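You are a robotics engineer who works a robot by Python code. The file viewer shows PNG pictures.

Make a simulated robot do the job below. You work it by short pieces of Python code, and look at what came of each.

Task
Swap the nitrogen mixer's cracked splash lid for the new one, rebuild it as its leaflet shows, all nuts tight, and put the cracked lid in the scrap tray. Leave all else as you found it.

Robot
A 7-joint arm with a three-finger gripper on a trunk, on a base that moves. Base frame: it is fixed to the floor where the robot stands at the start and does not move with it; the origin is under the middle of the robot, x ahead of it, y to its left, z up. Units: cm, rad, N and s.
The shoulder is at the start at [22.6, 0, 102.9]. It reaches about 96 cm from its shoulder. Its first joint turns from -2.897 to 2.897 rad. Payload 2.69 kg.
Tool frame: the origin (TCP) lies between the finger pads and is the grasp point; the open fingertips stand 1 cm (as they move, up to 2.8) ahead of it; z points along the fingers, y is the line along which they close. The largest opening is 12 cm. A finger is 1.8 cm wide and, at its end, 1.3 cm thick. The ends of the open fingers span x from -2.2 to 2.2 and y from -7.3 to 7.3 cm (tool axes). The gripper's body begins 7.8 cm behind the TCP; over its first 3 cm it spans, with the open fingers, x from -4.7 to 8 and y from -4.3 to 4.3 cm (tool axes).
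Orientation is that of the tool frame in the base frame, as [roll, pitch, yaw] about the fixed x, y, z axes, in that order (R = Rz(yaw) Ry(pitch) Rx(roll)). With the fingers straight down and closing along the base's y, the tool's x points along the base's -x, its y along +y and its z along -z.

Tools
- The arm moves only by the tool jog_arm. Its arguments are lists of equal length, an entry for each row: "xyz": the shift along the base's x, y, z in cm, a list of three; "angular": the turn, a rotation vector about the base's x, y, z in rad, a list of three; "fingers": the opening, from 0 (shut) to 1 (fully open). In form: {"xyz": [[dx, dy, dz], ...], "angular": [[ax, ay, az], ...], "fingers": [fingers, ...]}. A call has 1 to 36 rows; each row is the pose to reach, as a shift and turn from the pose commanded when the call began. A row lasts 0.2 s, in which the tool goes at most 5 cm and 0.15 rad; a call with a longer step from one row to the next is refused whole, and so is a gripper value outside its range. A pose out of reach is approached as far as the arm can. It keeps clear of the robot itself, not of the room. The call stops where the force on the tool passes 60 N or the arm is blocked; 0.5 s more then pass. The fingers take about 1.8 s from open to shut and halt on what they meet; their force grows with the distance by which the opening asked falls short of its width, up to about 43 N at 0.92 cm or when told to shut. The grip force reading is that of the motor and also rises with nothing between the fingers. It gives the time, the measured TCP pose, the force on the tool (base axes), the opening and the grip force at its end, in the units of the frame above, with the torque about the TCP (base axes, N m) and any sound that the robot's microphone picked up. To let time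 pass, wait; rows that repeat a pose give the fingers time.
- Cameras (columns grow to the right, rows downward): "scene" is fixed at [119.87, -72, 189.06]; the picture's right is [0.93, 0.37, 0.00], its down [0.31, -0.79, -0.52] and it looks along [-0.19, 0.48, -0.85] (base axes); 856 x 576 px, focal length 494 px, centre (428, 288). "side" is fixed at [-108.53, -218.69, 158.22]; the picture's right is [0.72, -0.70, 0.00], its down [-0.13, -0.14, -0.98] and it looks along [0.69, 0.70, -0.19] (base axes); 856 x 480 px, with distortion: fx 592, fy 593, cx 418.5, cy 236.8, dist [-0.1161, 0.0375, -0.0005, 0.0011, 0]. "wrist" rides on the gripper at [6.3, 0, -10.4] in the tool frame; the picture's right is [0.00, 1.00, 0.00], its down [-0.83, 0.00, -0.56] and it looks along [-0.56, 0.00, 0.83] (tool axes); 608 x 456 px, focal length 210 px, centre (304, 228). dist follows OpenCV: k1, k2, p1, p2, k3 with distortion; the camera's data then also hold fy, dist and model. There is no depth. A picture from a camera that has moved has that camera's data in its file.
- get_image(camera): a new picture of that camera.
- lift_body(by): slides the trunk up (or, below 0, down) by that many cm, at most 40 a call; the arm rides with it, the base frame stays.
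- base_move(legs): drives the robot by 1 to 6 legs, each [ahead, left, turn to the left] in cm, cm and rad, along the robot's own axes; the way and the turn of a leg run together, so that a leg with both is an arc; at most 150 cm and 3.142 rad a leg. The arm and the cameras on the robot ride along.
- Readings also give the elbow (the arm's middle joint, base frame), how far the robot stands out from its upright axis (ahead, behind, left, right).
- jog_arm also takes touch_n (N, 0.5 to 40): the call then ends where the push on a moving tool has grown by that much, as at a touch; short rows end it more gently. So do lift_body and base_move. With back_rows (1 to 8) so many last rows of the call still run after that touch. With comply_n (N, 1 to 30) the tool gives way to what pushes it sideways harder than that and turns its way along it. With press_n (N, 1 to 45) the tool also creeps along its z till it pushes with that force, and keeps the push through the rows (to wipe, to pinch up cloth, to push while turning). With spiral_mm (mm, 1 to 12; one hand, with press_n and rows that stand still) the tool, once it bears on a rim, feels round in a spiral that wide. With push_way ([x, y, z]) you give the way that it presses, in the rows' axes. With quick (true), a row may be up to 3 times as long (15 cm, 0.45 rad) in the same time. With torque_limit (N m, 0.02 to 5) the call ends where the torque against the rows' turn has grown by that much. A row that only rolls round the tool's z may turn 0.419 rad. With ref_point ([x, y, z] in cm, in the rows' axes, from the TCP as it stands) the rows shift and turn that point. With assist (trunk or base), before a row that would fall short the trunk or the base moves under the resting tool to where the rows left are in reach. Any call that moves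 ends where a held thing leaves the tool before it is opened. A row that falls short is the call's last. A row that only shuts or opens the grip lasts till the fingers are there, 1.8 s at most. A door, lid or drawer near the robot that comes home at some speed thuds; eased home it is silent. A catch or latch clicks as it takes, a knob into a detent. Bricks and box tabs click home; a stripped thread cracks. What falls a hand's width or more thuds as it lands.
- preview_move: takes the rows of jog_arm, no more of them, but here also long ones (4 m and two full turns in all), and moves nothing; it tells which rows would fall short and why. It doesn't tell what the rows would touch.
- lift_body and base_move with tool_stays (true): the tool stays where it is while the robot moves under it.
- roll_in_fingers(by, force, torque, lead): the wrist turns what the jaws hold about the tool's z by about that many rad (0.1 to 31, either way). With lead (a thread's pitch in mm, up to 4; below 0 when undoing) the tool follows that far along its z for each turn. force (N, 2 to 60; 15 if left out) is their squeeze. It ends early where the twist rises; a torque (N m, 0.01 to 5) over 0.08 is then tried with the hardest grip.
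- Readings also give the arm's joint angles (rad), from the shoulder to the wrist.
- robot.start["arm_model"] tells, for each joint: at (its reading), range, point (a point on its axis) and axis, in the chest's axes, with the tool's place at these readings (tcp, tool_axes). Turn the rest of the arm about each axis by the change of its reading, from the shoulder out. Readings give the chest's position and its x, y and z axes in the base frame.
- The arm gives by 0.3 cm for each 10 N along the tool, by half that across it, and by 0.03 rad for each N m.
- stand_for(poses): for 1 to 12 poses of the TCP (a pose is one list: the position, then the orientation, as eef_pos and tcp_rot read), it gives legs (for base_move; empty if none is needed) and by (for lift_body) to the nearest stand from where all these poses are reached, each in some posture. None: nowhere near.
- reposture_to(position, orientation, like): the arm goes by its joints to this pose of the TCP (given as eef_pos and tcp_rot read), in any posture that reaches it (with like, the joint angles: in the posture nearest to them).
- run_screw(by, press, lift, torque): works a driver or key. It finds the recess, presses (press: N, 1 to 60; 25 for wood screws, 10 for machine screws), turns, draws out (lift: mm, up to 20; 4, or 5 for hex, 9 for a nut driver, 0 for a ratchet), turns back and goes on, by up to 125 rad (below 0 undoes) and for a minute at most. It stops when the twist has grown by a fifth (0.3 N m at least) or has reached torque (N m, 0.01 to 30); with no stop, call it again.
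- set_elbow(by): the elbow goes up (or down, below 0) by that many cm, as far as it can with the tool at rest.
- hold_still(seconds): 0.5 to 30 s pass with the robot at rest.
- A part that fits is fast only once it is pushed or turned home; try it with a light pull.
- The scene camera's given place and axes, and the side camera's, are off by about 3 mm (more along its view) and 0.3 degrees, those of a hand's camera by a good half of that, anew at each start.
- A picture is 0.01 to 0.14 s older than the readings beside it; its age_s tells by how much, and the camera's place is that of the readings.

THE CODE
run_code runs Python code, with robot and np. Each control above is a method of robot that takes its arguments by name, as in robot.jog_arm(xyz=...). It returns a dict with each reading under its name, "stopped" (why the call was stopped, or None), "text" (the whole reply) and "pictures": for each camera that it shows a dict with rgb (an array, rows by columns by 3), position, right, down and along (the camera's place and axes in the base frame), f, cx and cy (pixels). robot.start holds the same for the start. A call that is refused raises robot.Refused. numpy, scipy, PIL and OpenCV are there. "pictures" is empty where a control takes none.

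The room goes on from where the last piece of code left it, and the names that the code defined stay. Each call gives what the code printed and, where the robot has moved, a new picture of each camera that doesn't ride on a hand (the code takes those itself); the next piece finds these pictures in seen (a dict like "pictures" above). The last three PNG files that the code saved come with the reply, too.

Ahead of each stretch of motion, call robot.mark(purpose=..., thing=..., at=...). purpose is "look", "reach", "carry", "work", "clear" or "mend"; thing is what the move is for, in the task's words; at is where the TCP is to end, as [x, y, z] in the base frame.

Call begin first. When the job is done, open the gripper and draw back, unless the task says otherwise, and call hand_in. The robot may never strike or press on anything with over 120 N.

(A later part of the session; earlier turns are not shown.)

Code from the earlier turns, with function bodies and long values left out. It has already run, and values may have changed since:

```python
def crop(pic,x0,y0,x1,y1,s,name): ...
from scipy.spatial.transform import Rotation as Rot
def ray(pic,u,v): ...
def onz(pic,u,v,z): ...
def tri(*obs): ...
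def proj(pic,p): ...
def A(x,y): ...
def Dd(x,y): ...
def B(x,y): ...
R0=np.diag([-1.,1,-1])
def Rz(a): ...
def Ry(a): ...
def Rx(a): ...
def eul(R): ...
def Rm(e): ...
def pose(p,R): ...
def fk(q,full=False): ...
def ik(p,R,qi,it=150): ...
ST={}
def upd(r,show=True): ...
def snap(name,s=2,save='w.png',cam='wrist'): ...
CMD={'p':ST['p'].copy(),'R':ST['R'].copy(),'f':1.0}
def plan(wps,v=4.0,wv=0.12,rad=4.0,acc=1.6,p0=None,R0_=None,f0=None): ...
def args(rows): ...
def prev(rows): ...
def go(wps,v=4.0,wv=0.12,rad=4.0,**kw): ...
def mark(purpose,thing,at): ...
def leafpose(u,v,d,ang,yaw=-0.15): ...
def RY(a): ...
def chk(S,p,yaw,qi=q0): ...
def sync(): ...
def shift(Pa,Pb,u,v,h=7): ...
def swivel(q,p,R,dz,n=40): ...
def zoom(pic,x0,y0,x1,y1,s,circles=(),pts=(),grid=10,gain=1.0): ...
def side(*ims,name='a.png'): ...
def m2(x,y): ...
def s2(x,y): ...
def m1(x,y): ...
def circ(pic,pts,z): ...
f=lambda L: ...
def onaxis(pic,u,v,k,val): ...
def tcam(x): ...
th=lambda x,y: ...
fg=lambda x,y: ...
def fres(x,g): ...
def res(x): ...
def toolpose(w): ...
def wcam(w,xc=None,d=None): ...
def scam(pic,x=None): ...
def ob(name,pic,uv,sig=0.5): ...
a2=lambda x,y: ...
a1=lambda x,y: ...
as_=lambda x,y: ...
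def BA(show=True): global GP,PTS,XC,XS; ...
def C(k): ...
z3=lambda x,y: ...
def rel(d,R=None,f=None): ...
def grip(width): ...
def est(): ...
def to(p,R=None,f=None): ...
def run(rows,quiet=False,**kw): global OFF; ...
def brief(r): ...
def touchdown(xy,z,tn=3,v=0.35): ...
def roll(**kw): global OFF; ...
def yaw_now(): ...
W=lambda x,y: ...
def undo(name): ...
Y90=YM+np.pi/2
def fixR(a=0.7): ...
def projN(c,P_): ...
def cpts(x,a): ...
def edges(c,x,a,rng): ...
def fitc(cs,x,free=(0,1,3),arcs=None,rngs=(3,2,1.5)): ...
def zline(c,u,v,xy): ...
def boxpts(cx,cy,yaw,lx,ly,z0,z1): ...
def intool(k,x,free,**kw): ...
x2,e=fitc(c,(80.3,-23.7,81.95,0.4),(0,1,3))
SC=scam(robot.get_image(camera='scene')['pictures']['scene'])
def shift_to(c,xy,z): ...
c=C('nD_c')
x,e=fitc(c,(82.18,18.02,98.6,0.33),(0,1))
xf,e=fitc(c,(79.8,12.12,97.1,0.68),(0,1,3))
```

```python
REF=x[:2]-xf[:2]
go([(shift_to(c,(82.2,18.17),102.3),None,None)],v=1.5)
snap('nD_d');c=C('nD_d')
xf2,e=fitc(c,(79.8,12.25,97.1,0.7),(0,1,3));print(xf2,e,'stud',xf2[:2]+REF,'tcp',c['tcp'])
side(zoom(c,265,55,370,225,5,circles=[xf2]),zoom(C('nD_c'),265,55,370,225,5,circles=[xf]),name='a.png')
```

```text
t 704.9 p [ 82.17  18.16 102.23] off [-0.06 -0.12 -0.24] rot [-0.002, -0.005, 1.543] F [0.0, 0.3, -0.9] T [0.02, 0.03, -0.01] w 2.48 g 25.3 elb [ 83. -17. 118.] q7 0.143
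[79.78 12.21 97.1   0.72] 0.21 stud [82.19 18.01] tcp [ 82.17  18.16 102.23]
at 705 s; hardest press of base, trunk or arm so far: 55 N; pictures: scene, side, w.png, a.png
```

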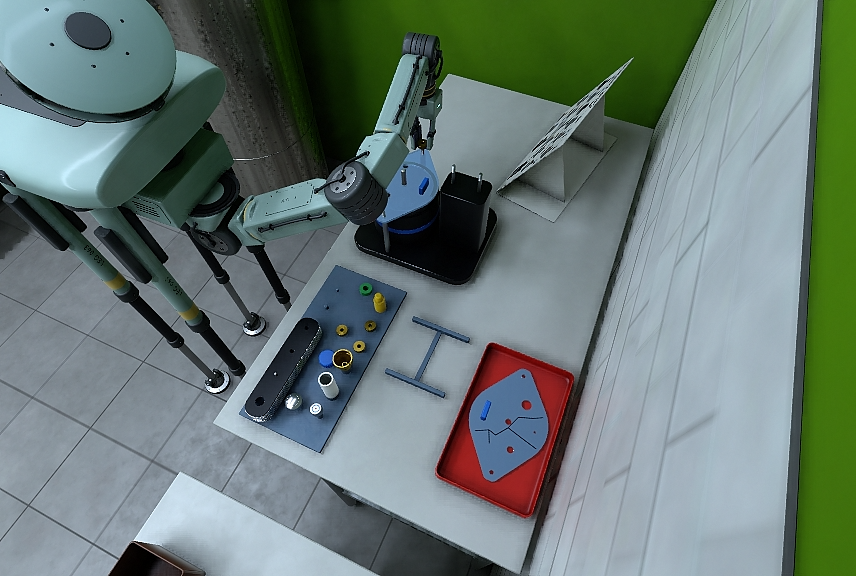

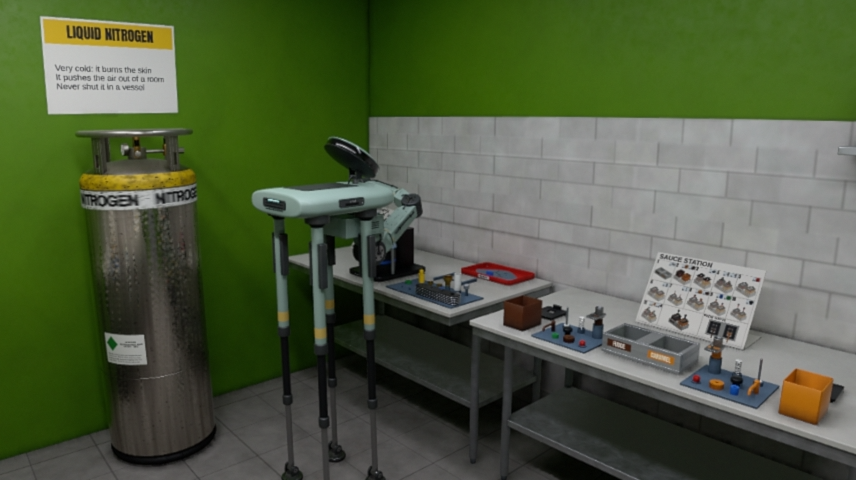

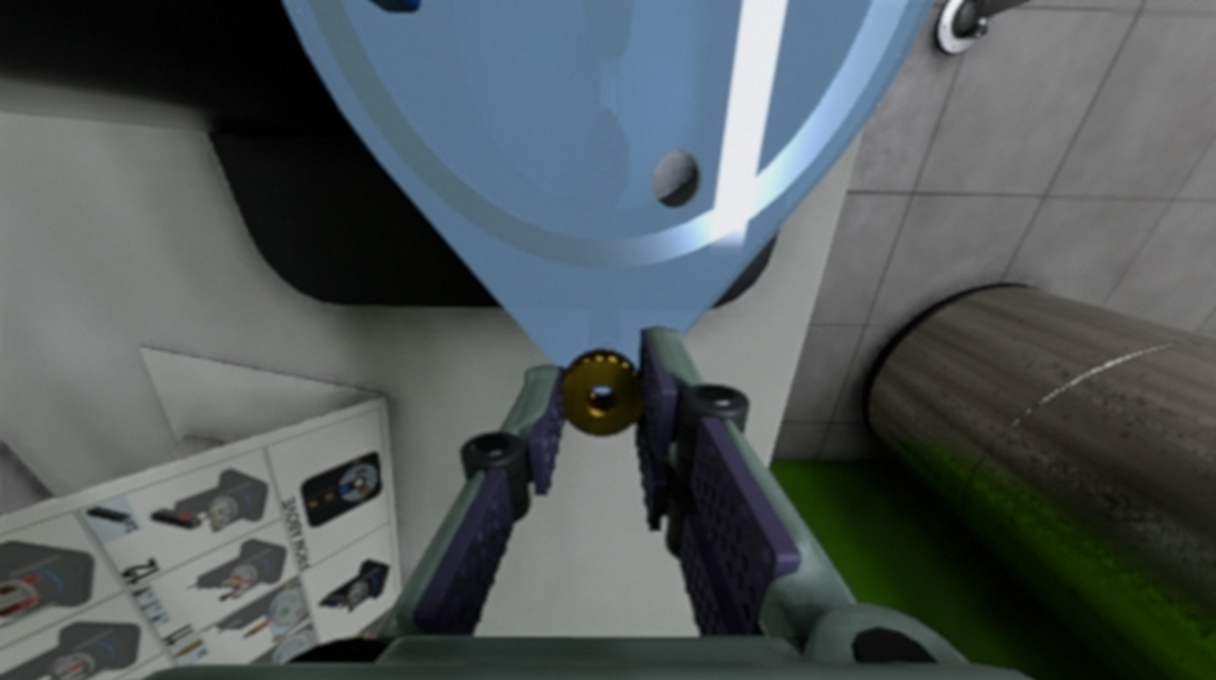

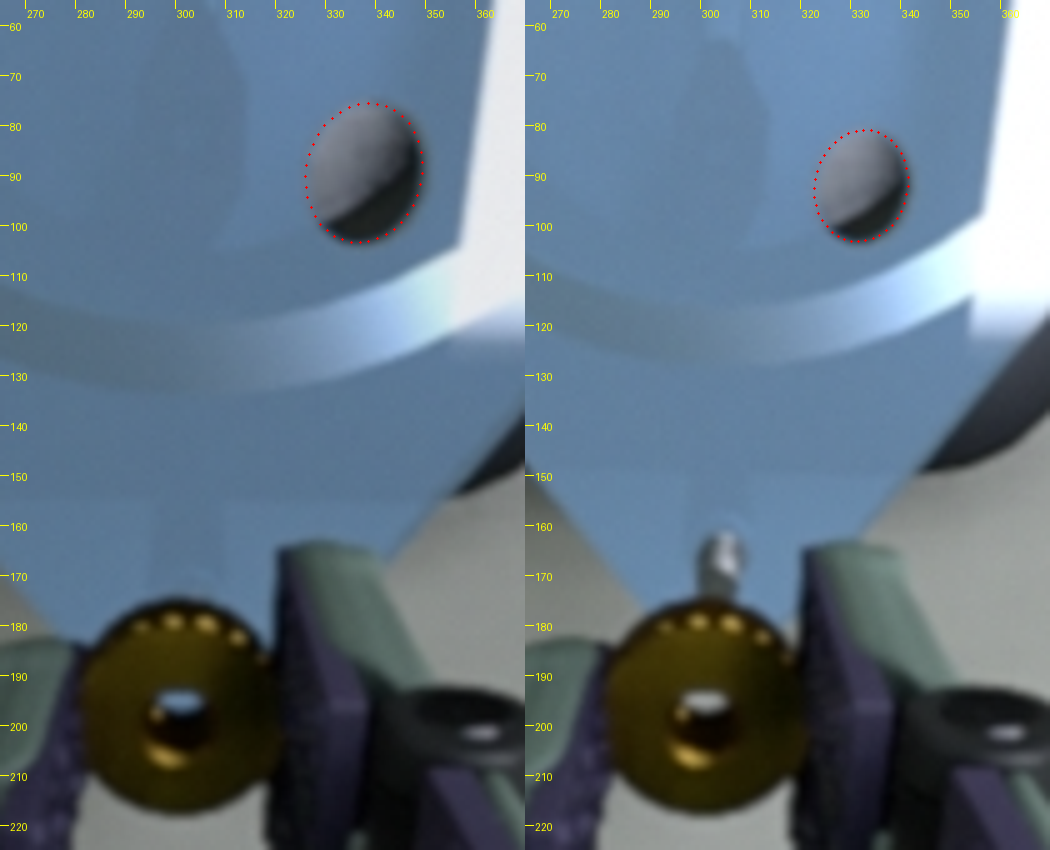

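```python
go([rel([0.01,-0.08,-0.3]),rel([0.01,-0.08,-1.9])],v=0.2,rad=0.1,touch_n=4)
snap('nD_e');c=C('nD_e')
side(zoom(c,265,160,340,235,8),zoom(C('nD_3'),265,160,340,235,8),name='a.png')
```

```text
t 706.8 p [ 82.14  18.08 101.75] off [-0.06 -0.12 -0.24] rot [-0.001, -0.007, 1.543] F [0.9, 1.2, 0.3] T [0.05, -0.02, 0.0] w 2.48 g 25.3 elb [ 83. -17. 118.] q7 0.15
    stopped in row 7: the force on the tool changed by as much as was asked; the commanded pose now lies on the row's line, as far along as the tool got
at 707 s; hardest press of base, trunk or arm so far: 55 N; pictures: scene, side, w.png, a.png
```

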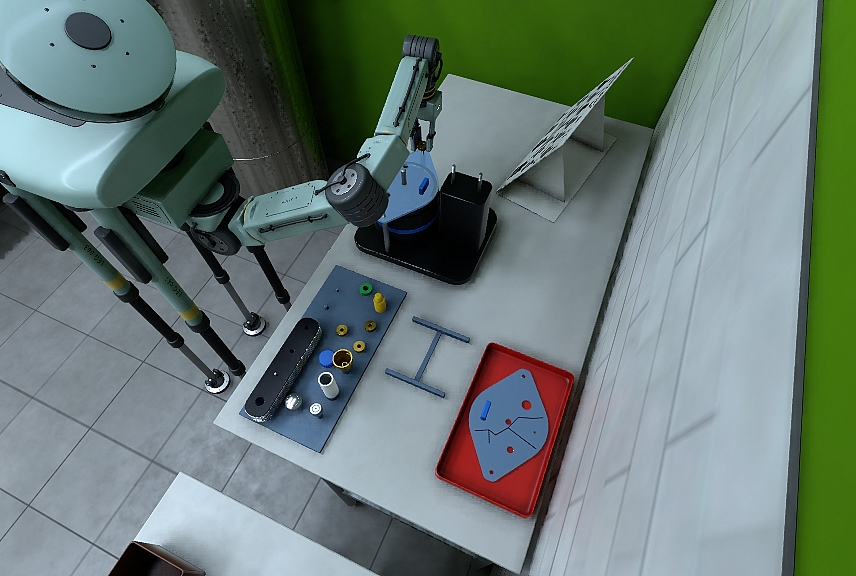

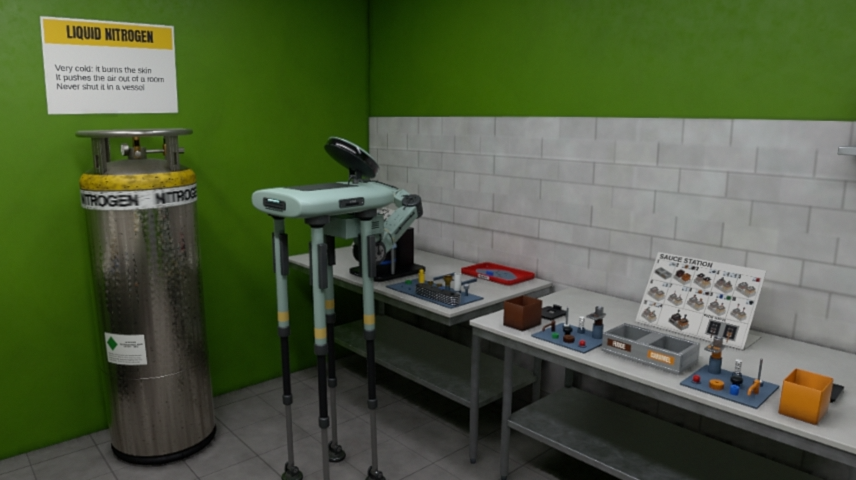

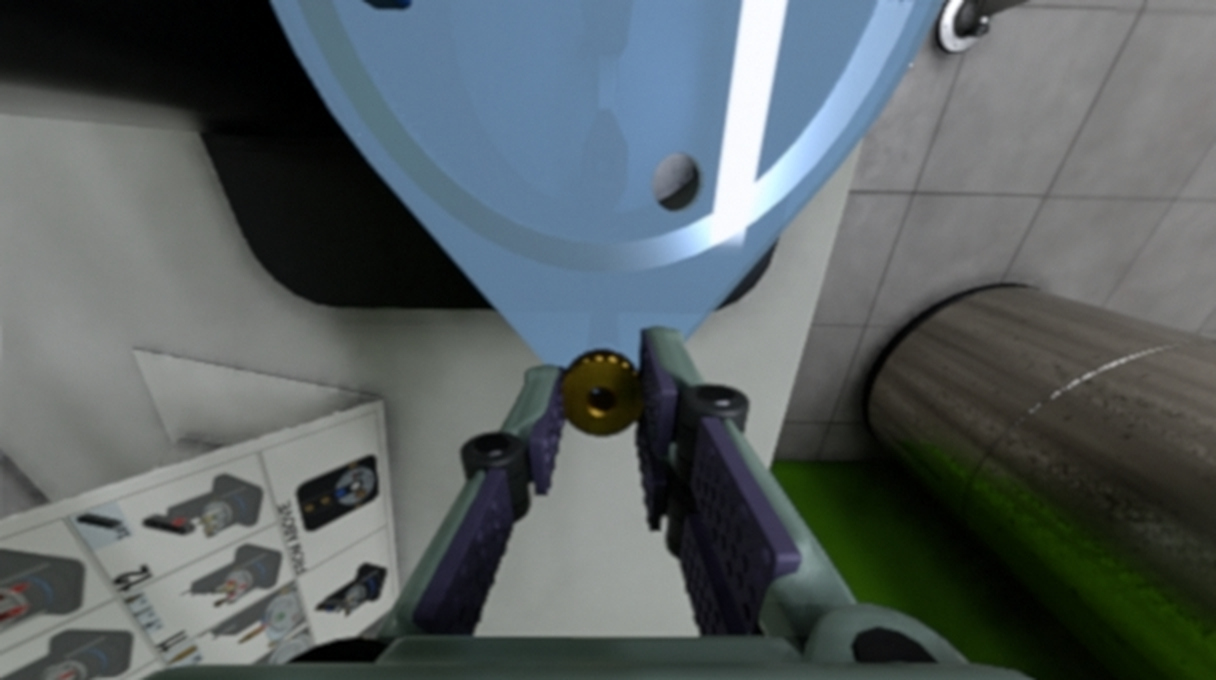

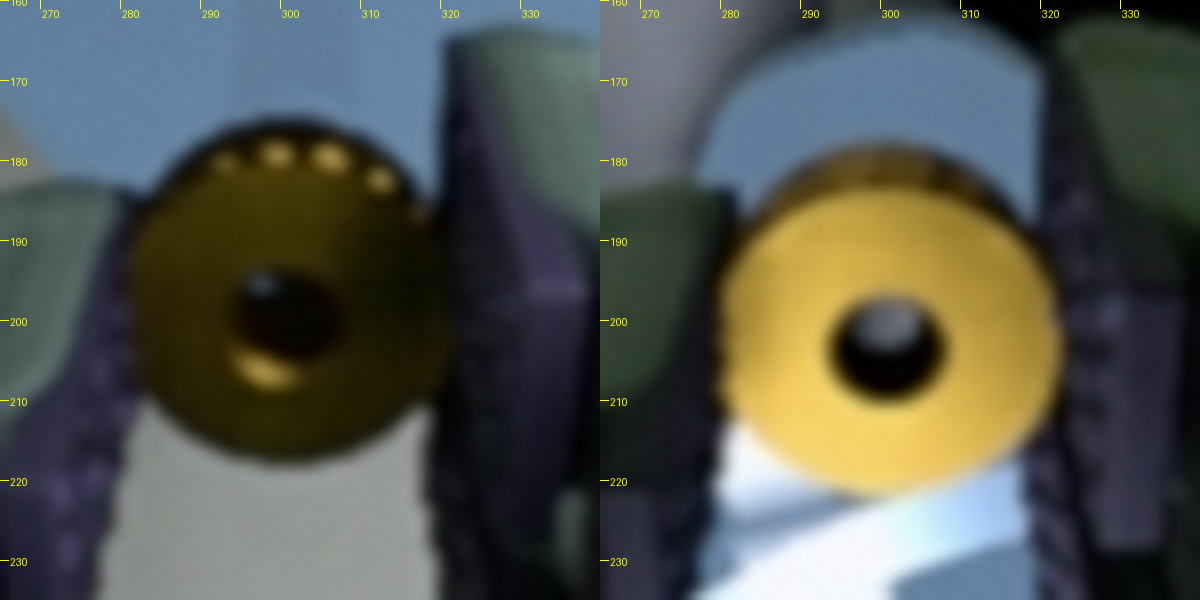

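```python
xf3,e=fitc(c,(79.8,12.25,97.1,0.7),(0,1,3));print(xf3,e,'stud',xf3[:2]+REF,'tcp',c['tcp'])
for k in ('nD_a','nD_0','nD_c'):
    cc=C(k);print(k,cc['tcp'],fitc(cc,(79.8,12.15,97.1,0.7),(0,1,3)))
cc=C('nD_a');print(fitc(cc,(82.18,18.02,98.4,1.38),(0,1,3),arcs=[(0,180)]),fitc(cc,(82.18,18.02,98.55,0.35),(0,1,3)))
cc=C('nD_0');print(fitc(cc,(82.18,18.02,98.4,1.38),(0,1,3),arcs=[(40,140)]),fitc(cc,(82.18,18.02,98.55,0.35),(0,1,3)))
print(intool('nD_e',(0,0,-1.9,1.38),(0,1),arcs=[(45,135)]),intool('nD_e',(0,0,-3.1,1.38),(0,1),arcs=[(225,315)]))
print(intool('nD_3',(0,0,-1.85,1.38),(0,1),arcs=[(45,135)]),intool('nD_3',(0,0,-1.85,1.3),(0,1,3),arcs=[(45,135),(225,315)]),intool('nD_3',(0,0,-3.05,1.38),(0,1),arcs=[(225,315)]))
print(ST['r']['text'])
```

```text
[79.8  12.22 97.1   0.71] 0.17 stud [82.21 18.01] tcp [ 82.14  18.08 101.75]
nD_a [ 82.15  18.01 103.56] (array([79.76, 12.24, 97.1 ,  0.74]), 0.17)
nD_0 [ 82.26  18.07 100.2 ] (array([79.83, 12.29, 97.1 ,  0.74]), 0.22)
nD_c [ 82.27  18.03 106.19] (array([79.77, 12.33, 97.1 ,  0.73]), 0.19)
(array([82.13, 18.1 , 98.4 ,  1.32]), 0.01) (array([82.12, 18.1 , 98.55,  0.33]), 0.23)
(array([82.22, 18.22, 98.4 ,  1.29]), 0.01) (array([82.21, 18.04, 98.55,  0.43]), 0.27)
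(array([ 0.01, -0.08, -1.9 ,  1.38]), 0.07) (array([ 0.01,  0.06, -3.1 ,  1.38]), 0.05)
(array([ 0.02,  0.18, -1.85,  1.38]), 0.36) (array([ 0.  ,  0.17, -1.85,  1.38]), 0.13) (array([ 0.04,  0.25, -3.05,  1.38]), 0.07)
time: 706.8
eef_pos: [82.23, 18.11, 101.69]
tcp_rot: [-3.137, 0.004, -1.599]
wrist_force: [0.9, 1.2, 0.3]
torque: [0.05, -0.02, 0.0]
width: 2.48
gripper_force: 25.3
joint angles: [-0.093, 1.998, -1.401, 1.525, 1.993, -1.74, 0.15]
elbow: [83.17, -17.33, 117.57]
joints allow a turn about the tool's z of: [2.793, -3.142]
trunk travel left (down, up): [-59.9, 1.4]
robot x, y, heading: [28.15, -23.56, 0.0]
stands out: [62.2, 30.6, 46.6, 30.6]
chest position: [41.15, -23.75, 102.14]
chest axes: [[1.0, 0.0006, 0.0], [-0.0006, 1.0, -0.0001], [0.0, 0.0001, 1.0]]
hardest press of base, trunk or arm so far: 55 N
stops so far: 1
stopped in row 7: the force on the tool changed by as much as was asked; the commanded pose now lies on the row's line, as far along as the tool got
at 707 s; hardest press of base, trunk or arm so far: 55 N; pictures: none, as the robot has not moved
```

```python
def still(n): return [(CMD['p'].copy(),CMD['R'].copy(),CMD['f'])]*n
mark('work','lid nut',[82.2,18.03,100.8])
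r=run(still(3),press_n=6,spiral_mm=2)
snap('nD_e');c=C('nD_e')
side(zoom(c,265,160,340,235,8),zoom(C('nD_3'),265,160,340,235,8),name='a.png')
```

```text
(cmd re-synced)
t 710.4 p [ 82.15  18.3  100.6 ] off [-0.06 -0.12 -0.24] rot [-0.007, 0.003, 1.542] F [0.6, 0.0, 0.7] T [0.02, -0.02, 0.0] w 2.48 g 25.7 elb [ 83. -17. 117.] q7 0.159
    mean force: [-0.14, 1.31, 2.95]
    the tool went since the first touch: [0.01, 0.18, -1.21]
    stopped in row 3: it sank and bears again, or is held from two sides; the commanded pose is now the measured one
at 710 s; hardest press of base, trunk or arm so far: 55 N; pictures: scene, side, w.png, a.png
```

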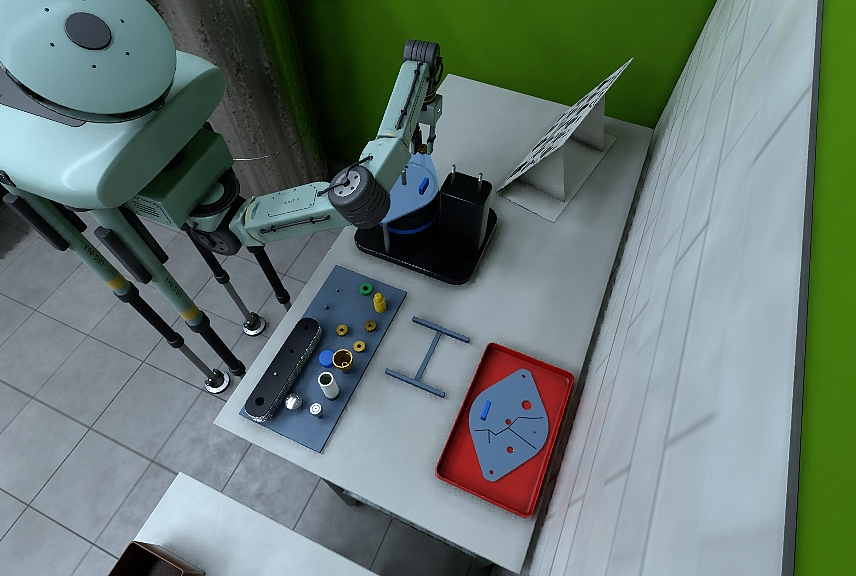

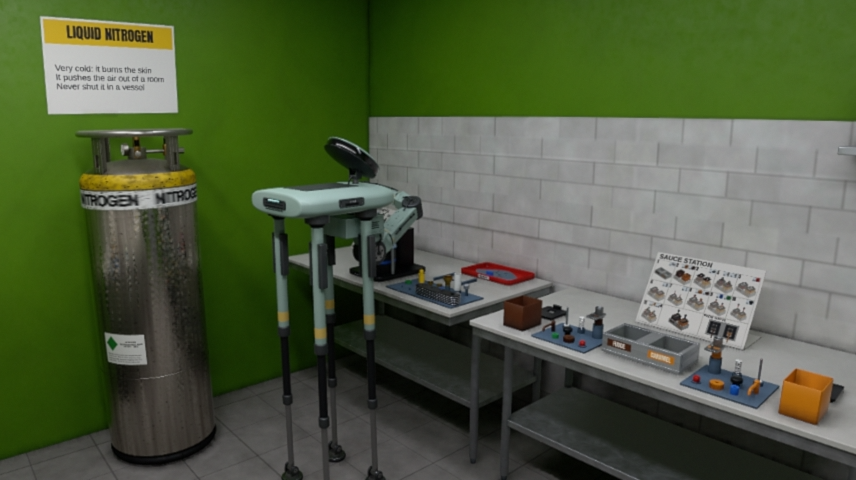

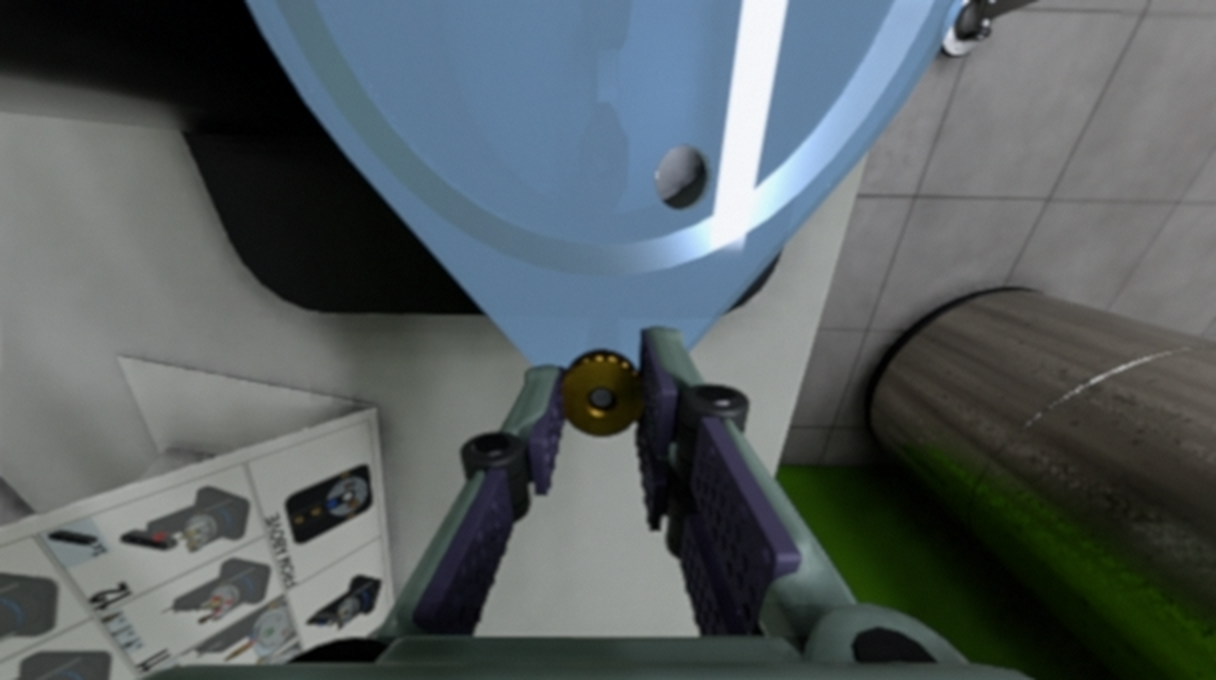

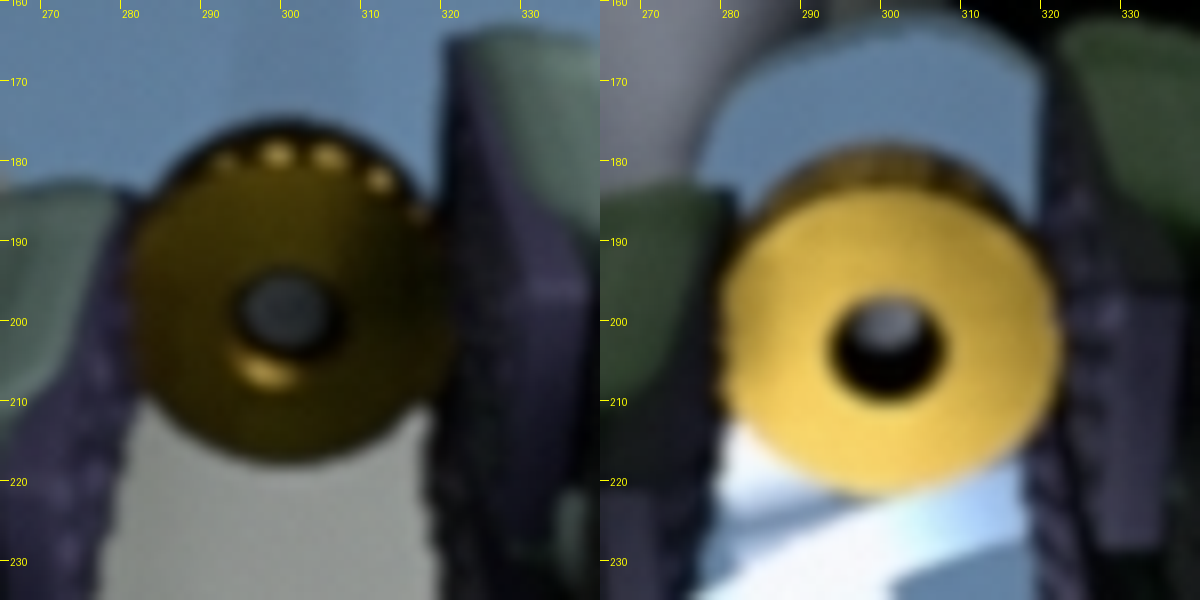

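```python
xf4,e=fitc(c,(79.8,12.25,97.1,0.7),(0,1,3));print(xf4,e,'stud by REF',xf4[:2]+REF,'tcp',c['tcp'])
mark('work','lid nut',[82.15,18.2,100.1])
r=roll(by=31,force=20,lead=1.25,torque=0.6)
snap('nD_f');c=C('nD_f')
side(zoom(c,255,150,350,245,8),name='a.png')
```

```text
[79.8  12.28 97.1   0.72] 0.2 stud by REF [82.22 18.08] tcp [ 82.15  18.3  100.6 ]
t 778.2 p [ 82.2   18.09 100.04] off [-0.06 -0.12 -0.24] rot [-0.001, 0.012, -0.923] F [-0.7, 0.2, -0.4] T [0.0, -0.03, 0.01] w 3.8 g 0.1 elb [ 85. -14. 108.] q7 2.702
    mean force: [0.07, 0.17, -0.05]
    fingers rolled: 21.293
    strokes: 8
at 778 s; hardest press of base, trunk or arm so far: 55 N; pictures: scene, side, w.png, a.png
```

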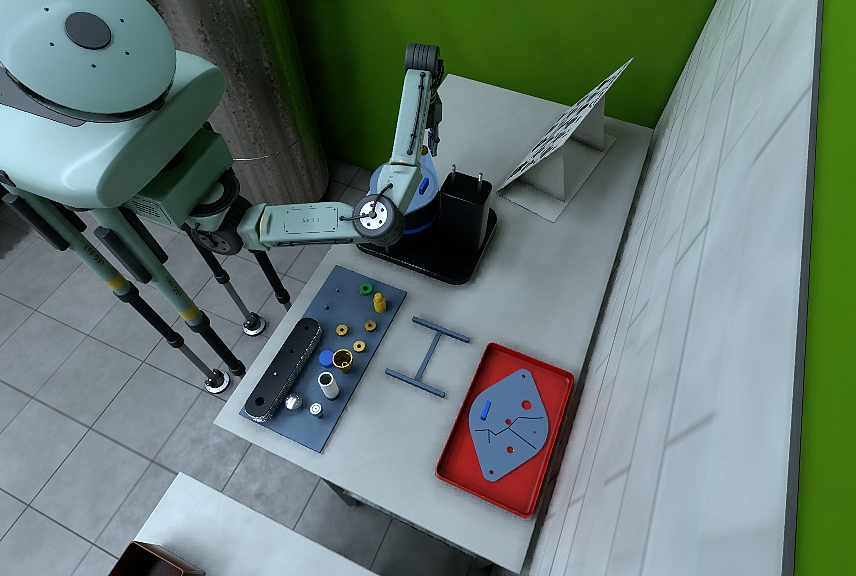

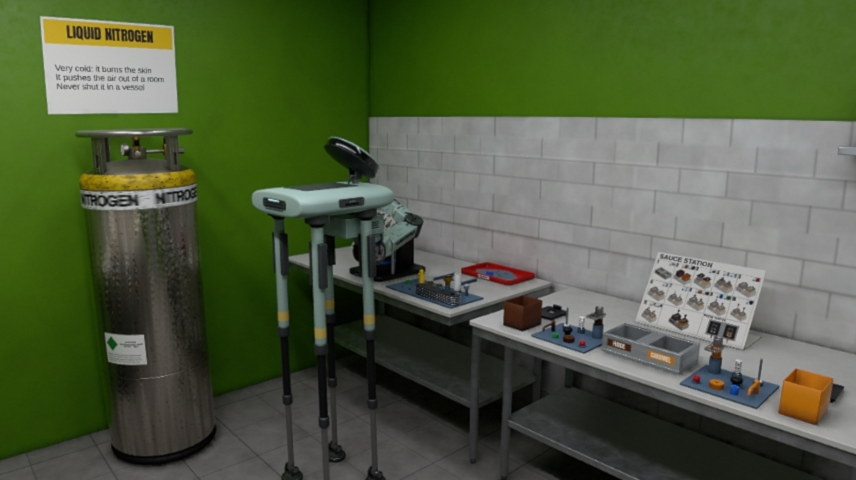

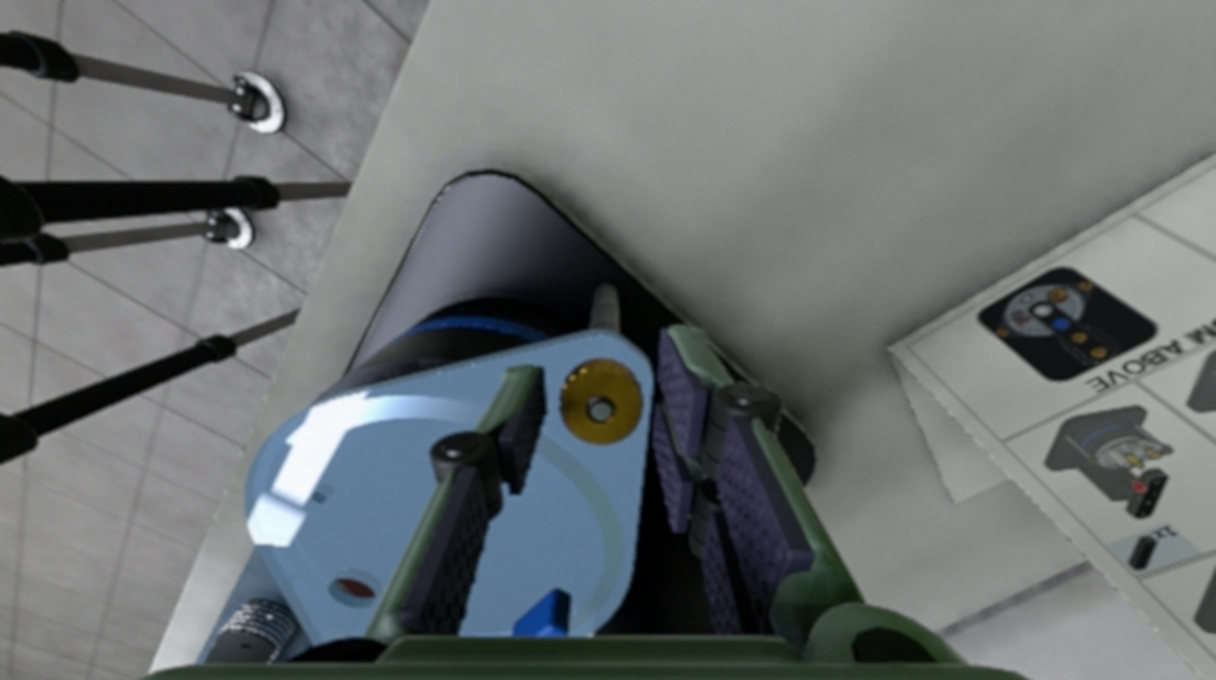

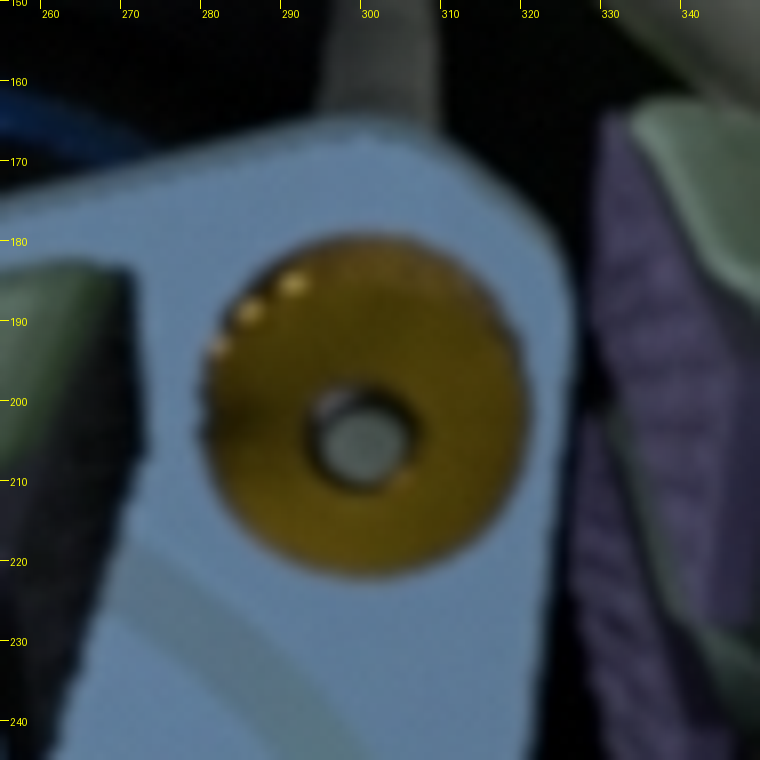

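```python
print(fitc(c,(82.2,18.1,98.45,1.38),(0,1,3),arcs=[(-60+200,60+200+40)]),fitc(c,(82.2,18.1,98.55,0.33),(0,1,3)),c['tcp'])
def yaw_of(R): return Rot.from_matrix(R@R0.T).as_rotvec()[2]
def args(rows):
    xyz=[];ang=[];f=[];last=np.zeros(3)
    for p,R,ff in rows:
        a=Rot.from_matrix(R@CMD['R'].T).as_rotvec();n=np.linalg.norm(a)
        if n>1e-6:
            b=a*(1-2*np.pi/n)
            if np.linalg.norm(b-last)<np.linalg.norm(a-last): a=b
        last=a;xyz.append([float(v) for v in p-CMD['p']]);ang.append([float(v) for v in a]);f.append(float(min(max(ff,0),1)))
    return dict(xyz=xyz,angular=ang,fingers=f)
y0=yaw_of(CMD['R'])
P=CMD['p']+[0,0,0.15]
rows=plan([(P,RY(y0+1.9),None),(P,RY(y0+3.8),None)],wv=0.145,acc=3)
print(len(rows));prev(rows)
```

```text
(array([82.33, 18.28, 98.45,  1.59]), 0.22) (array([82.24, 17.98, 98.55,  0.31]), 0.24) [ 82.2   18.09 100.04]
28
28 every row is in reach
at 778 s; hardest press of base, trunk or arm so far: 55 N; pictures: scene, side
```

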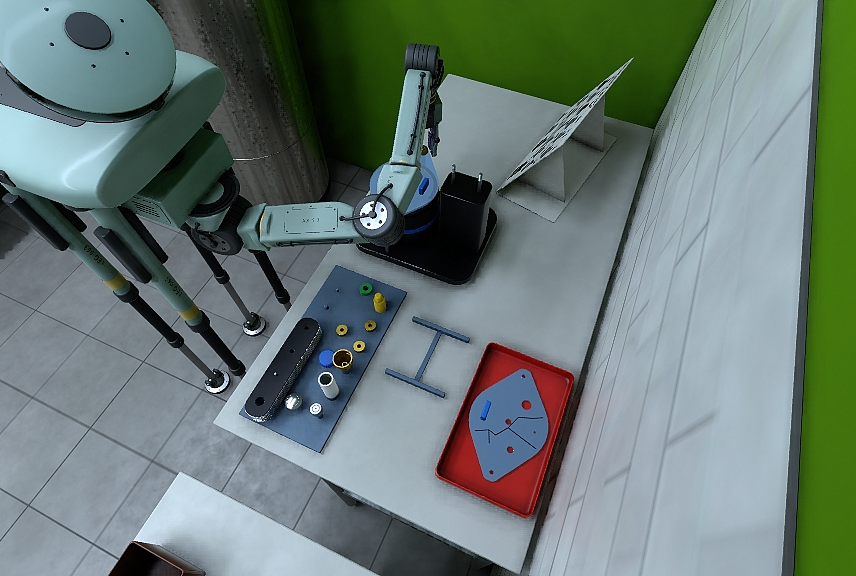

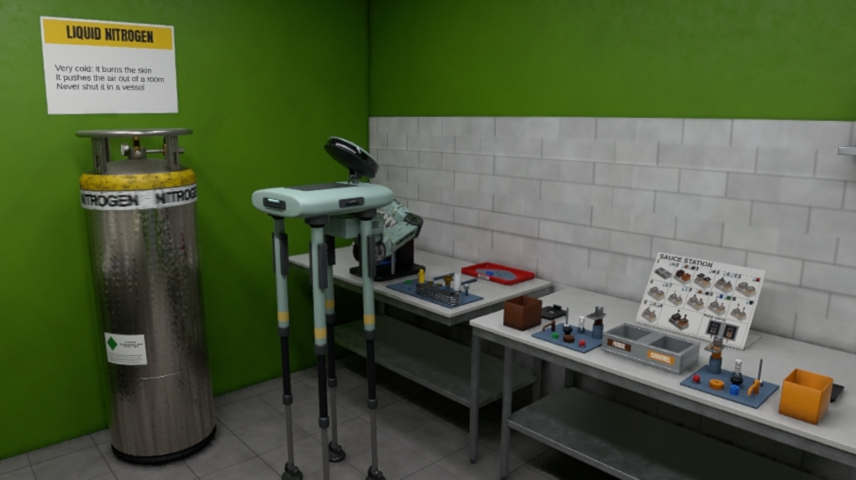

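```python
run(rows)
snap('nD_h');c=C('nD_h')
print(fitc(c,(82.2,18.1,98.5,1.36),(0,1,3),arcs=[(-50,50)]),fitc(c,(82.2,18.1,98.55,0.33),(0,1,3)),c['tcp'])
side(zoom(c,255,150,350,245,8),zoom(C('nD_0'),255,150,350,245,8),name='a.png')
```

```text
t 784.4 p [ 82.19  17.94 100.32] off [-0.06 -0.17 -0.19] rot [0.004, -0.003, 2.883] F [0.4, 0.0, 0.2] T [-0.02, -0.03, 0.01] w 3.8 g 0.2 elb [ 85. -17. 113.] q7 -1.134
(array([82.49, 17.89, 98.5 ,  1.22]), 0.04) (array([81.97, 18.03, 98.55,  0.33]), 0.03) [ 82.19  17.94 100.32]
at 784 s; hardest press of base, trunk or arm so far: 55 N; pictures: scene, side, w.png, a.png
```

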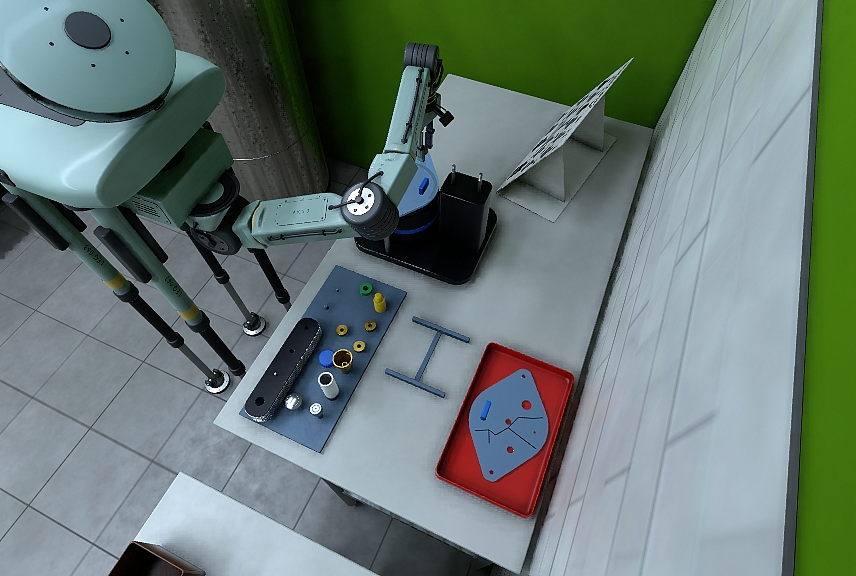

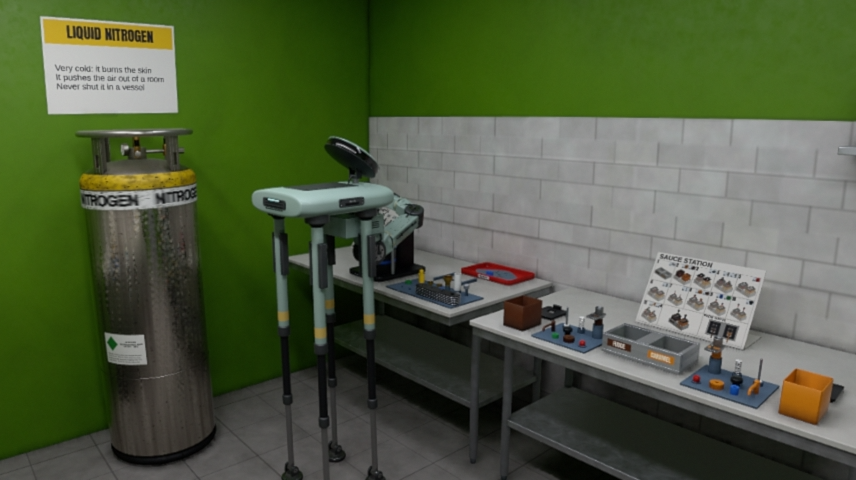

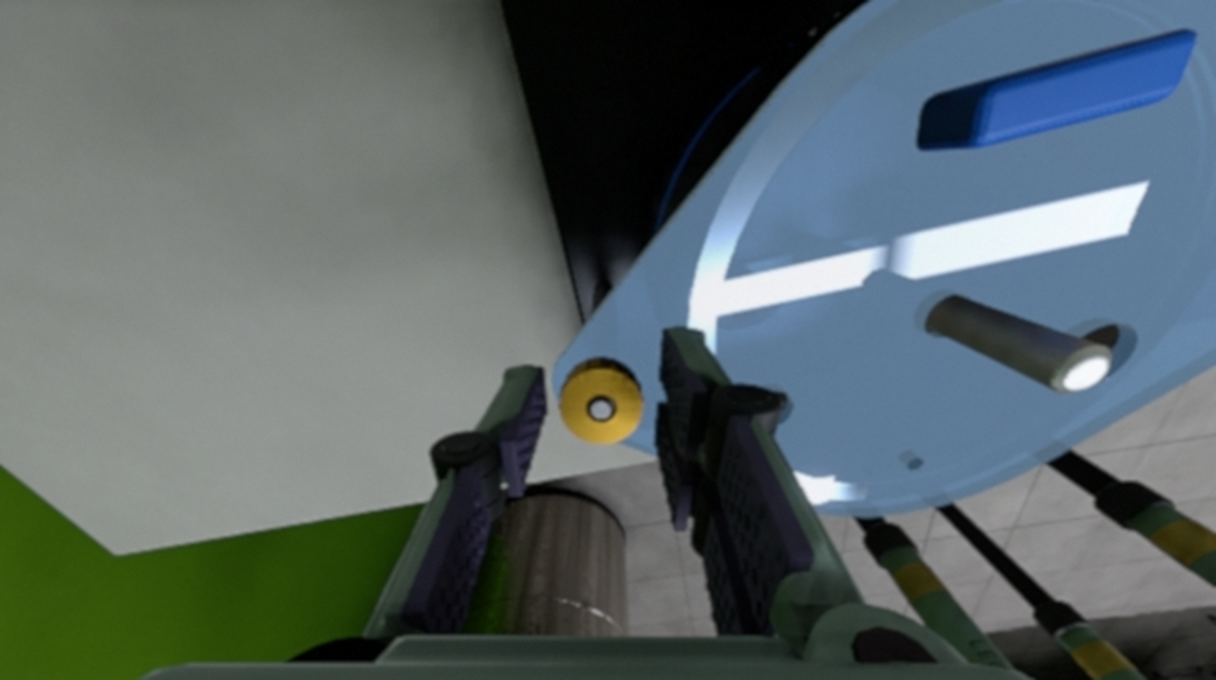

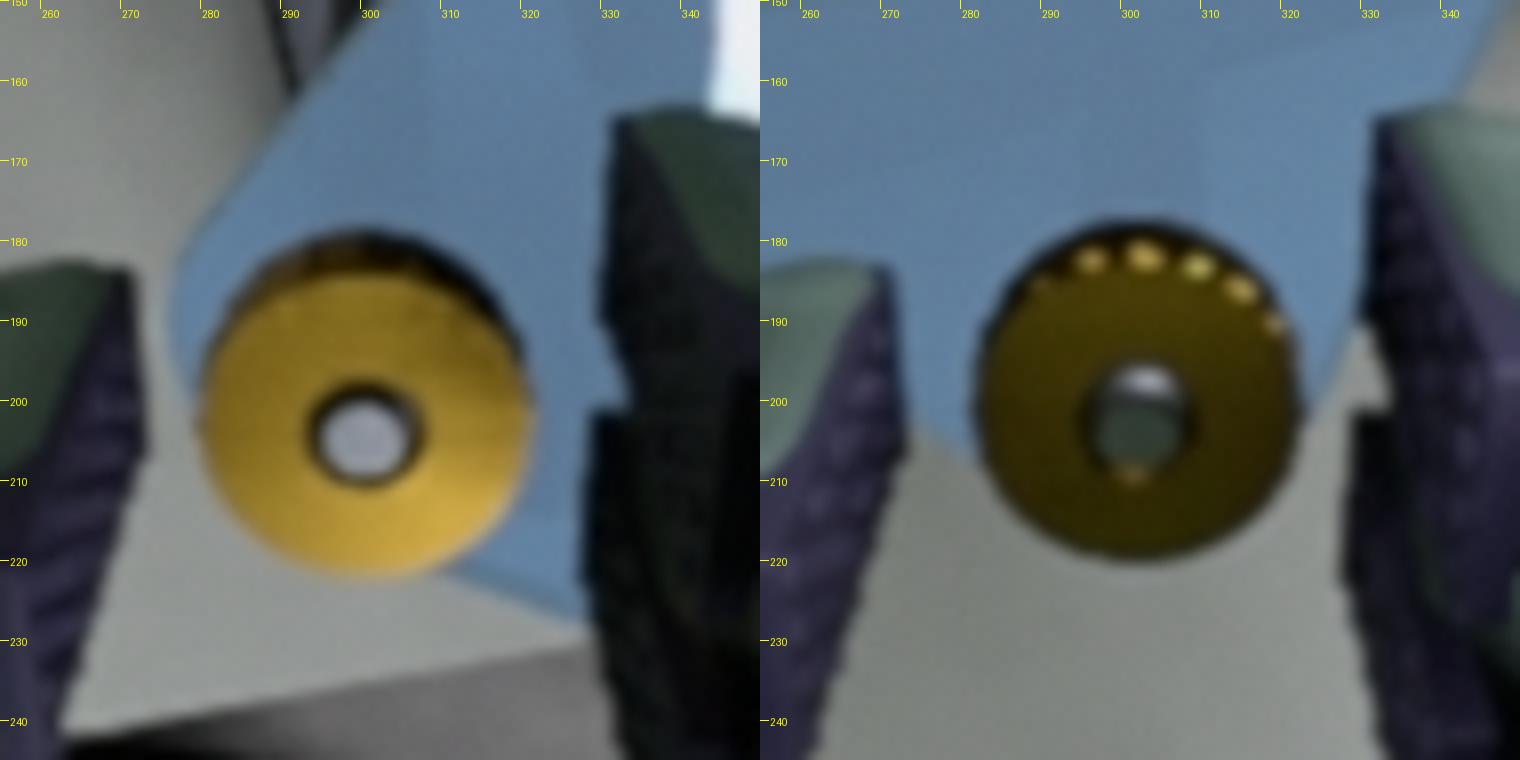

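```python
r=roll(by=15,force=20,lead=1.25,torque=0.6)
print(r['text'])
snap('nD_i');c=C('nD_i')
side(zoom(c,255,150,350,245,8),zoom(C('nD_0'),255,150,350,245,8),name='a.png')
```

```text
t 810.0 p [82.04 17.94 99.98] off [-0.06 -0.17 -0.19] rot [-0.001, 0.005, 1.037] F [-0.2, -0.5, 0.7] T [0.03, 0.02, -0.01] w 3.8 g 0.1 elb [ 86. -14. 107.] q7 0.752
    mean force: [-0.14, 0.06, -0.12]
    fingers rolled: 5.323
    strokes: 4
    stopped: the twist at the wrist rose to the torque asked for
time: 810.0
eef_pos: [82.08, 17.92, 100.02]
tcp_rot: [3.14, -0.005, -2.105]
wrist_force: [-0.2, -0.5, 0.7]
mean force: [-0.14, 0.06, -0.12]
torque: [0.03, 0.02, -0.01]
width: 3.8
gripper_force: 0.1
joint angles: [-0.178, 1.674, -1.122, 1.56, 1.686, -2.021, 0.752]
elbow: [85.61, -14.24, 107.4]
trunk travel left (down, up): [-60.1, 1.3]
robot x, y, heading: [28.15, -23.56, 0.0]
stands out: [62.8, 30.6, 46.6, 30.6]
chest position: [41.12, -23.83, 102.35]
chest axes: [[1.0, 0.0006, 0.0], [-0.0006, 1.0, 0.0], [0.0, 0.0, 1.0]]
hardest press of base, trunk or arm so far: 55 N
stops so far: 1
fingers rolled: 5.323
strokes: 4
stopped: the twist at the wrist rose to the torque asked for
at 810 s; hardest press of base, trunk or arm so far: 55 N; pictures: scene, side, w.png, a.png
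```

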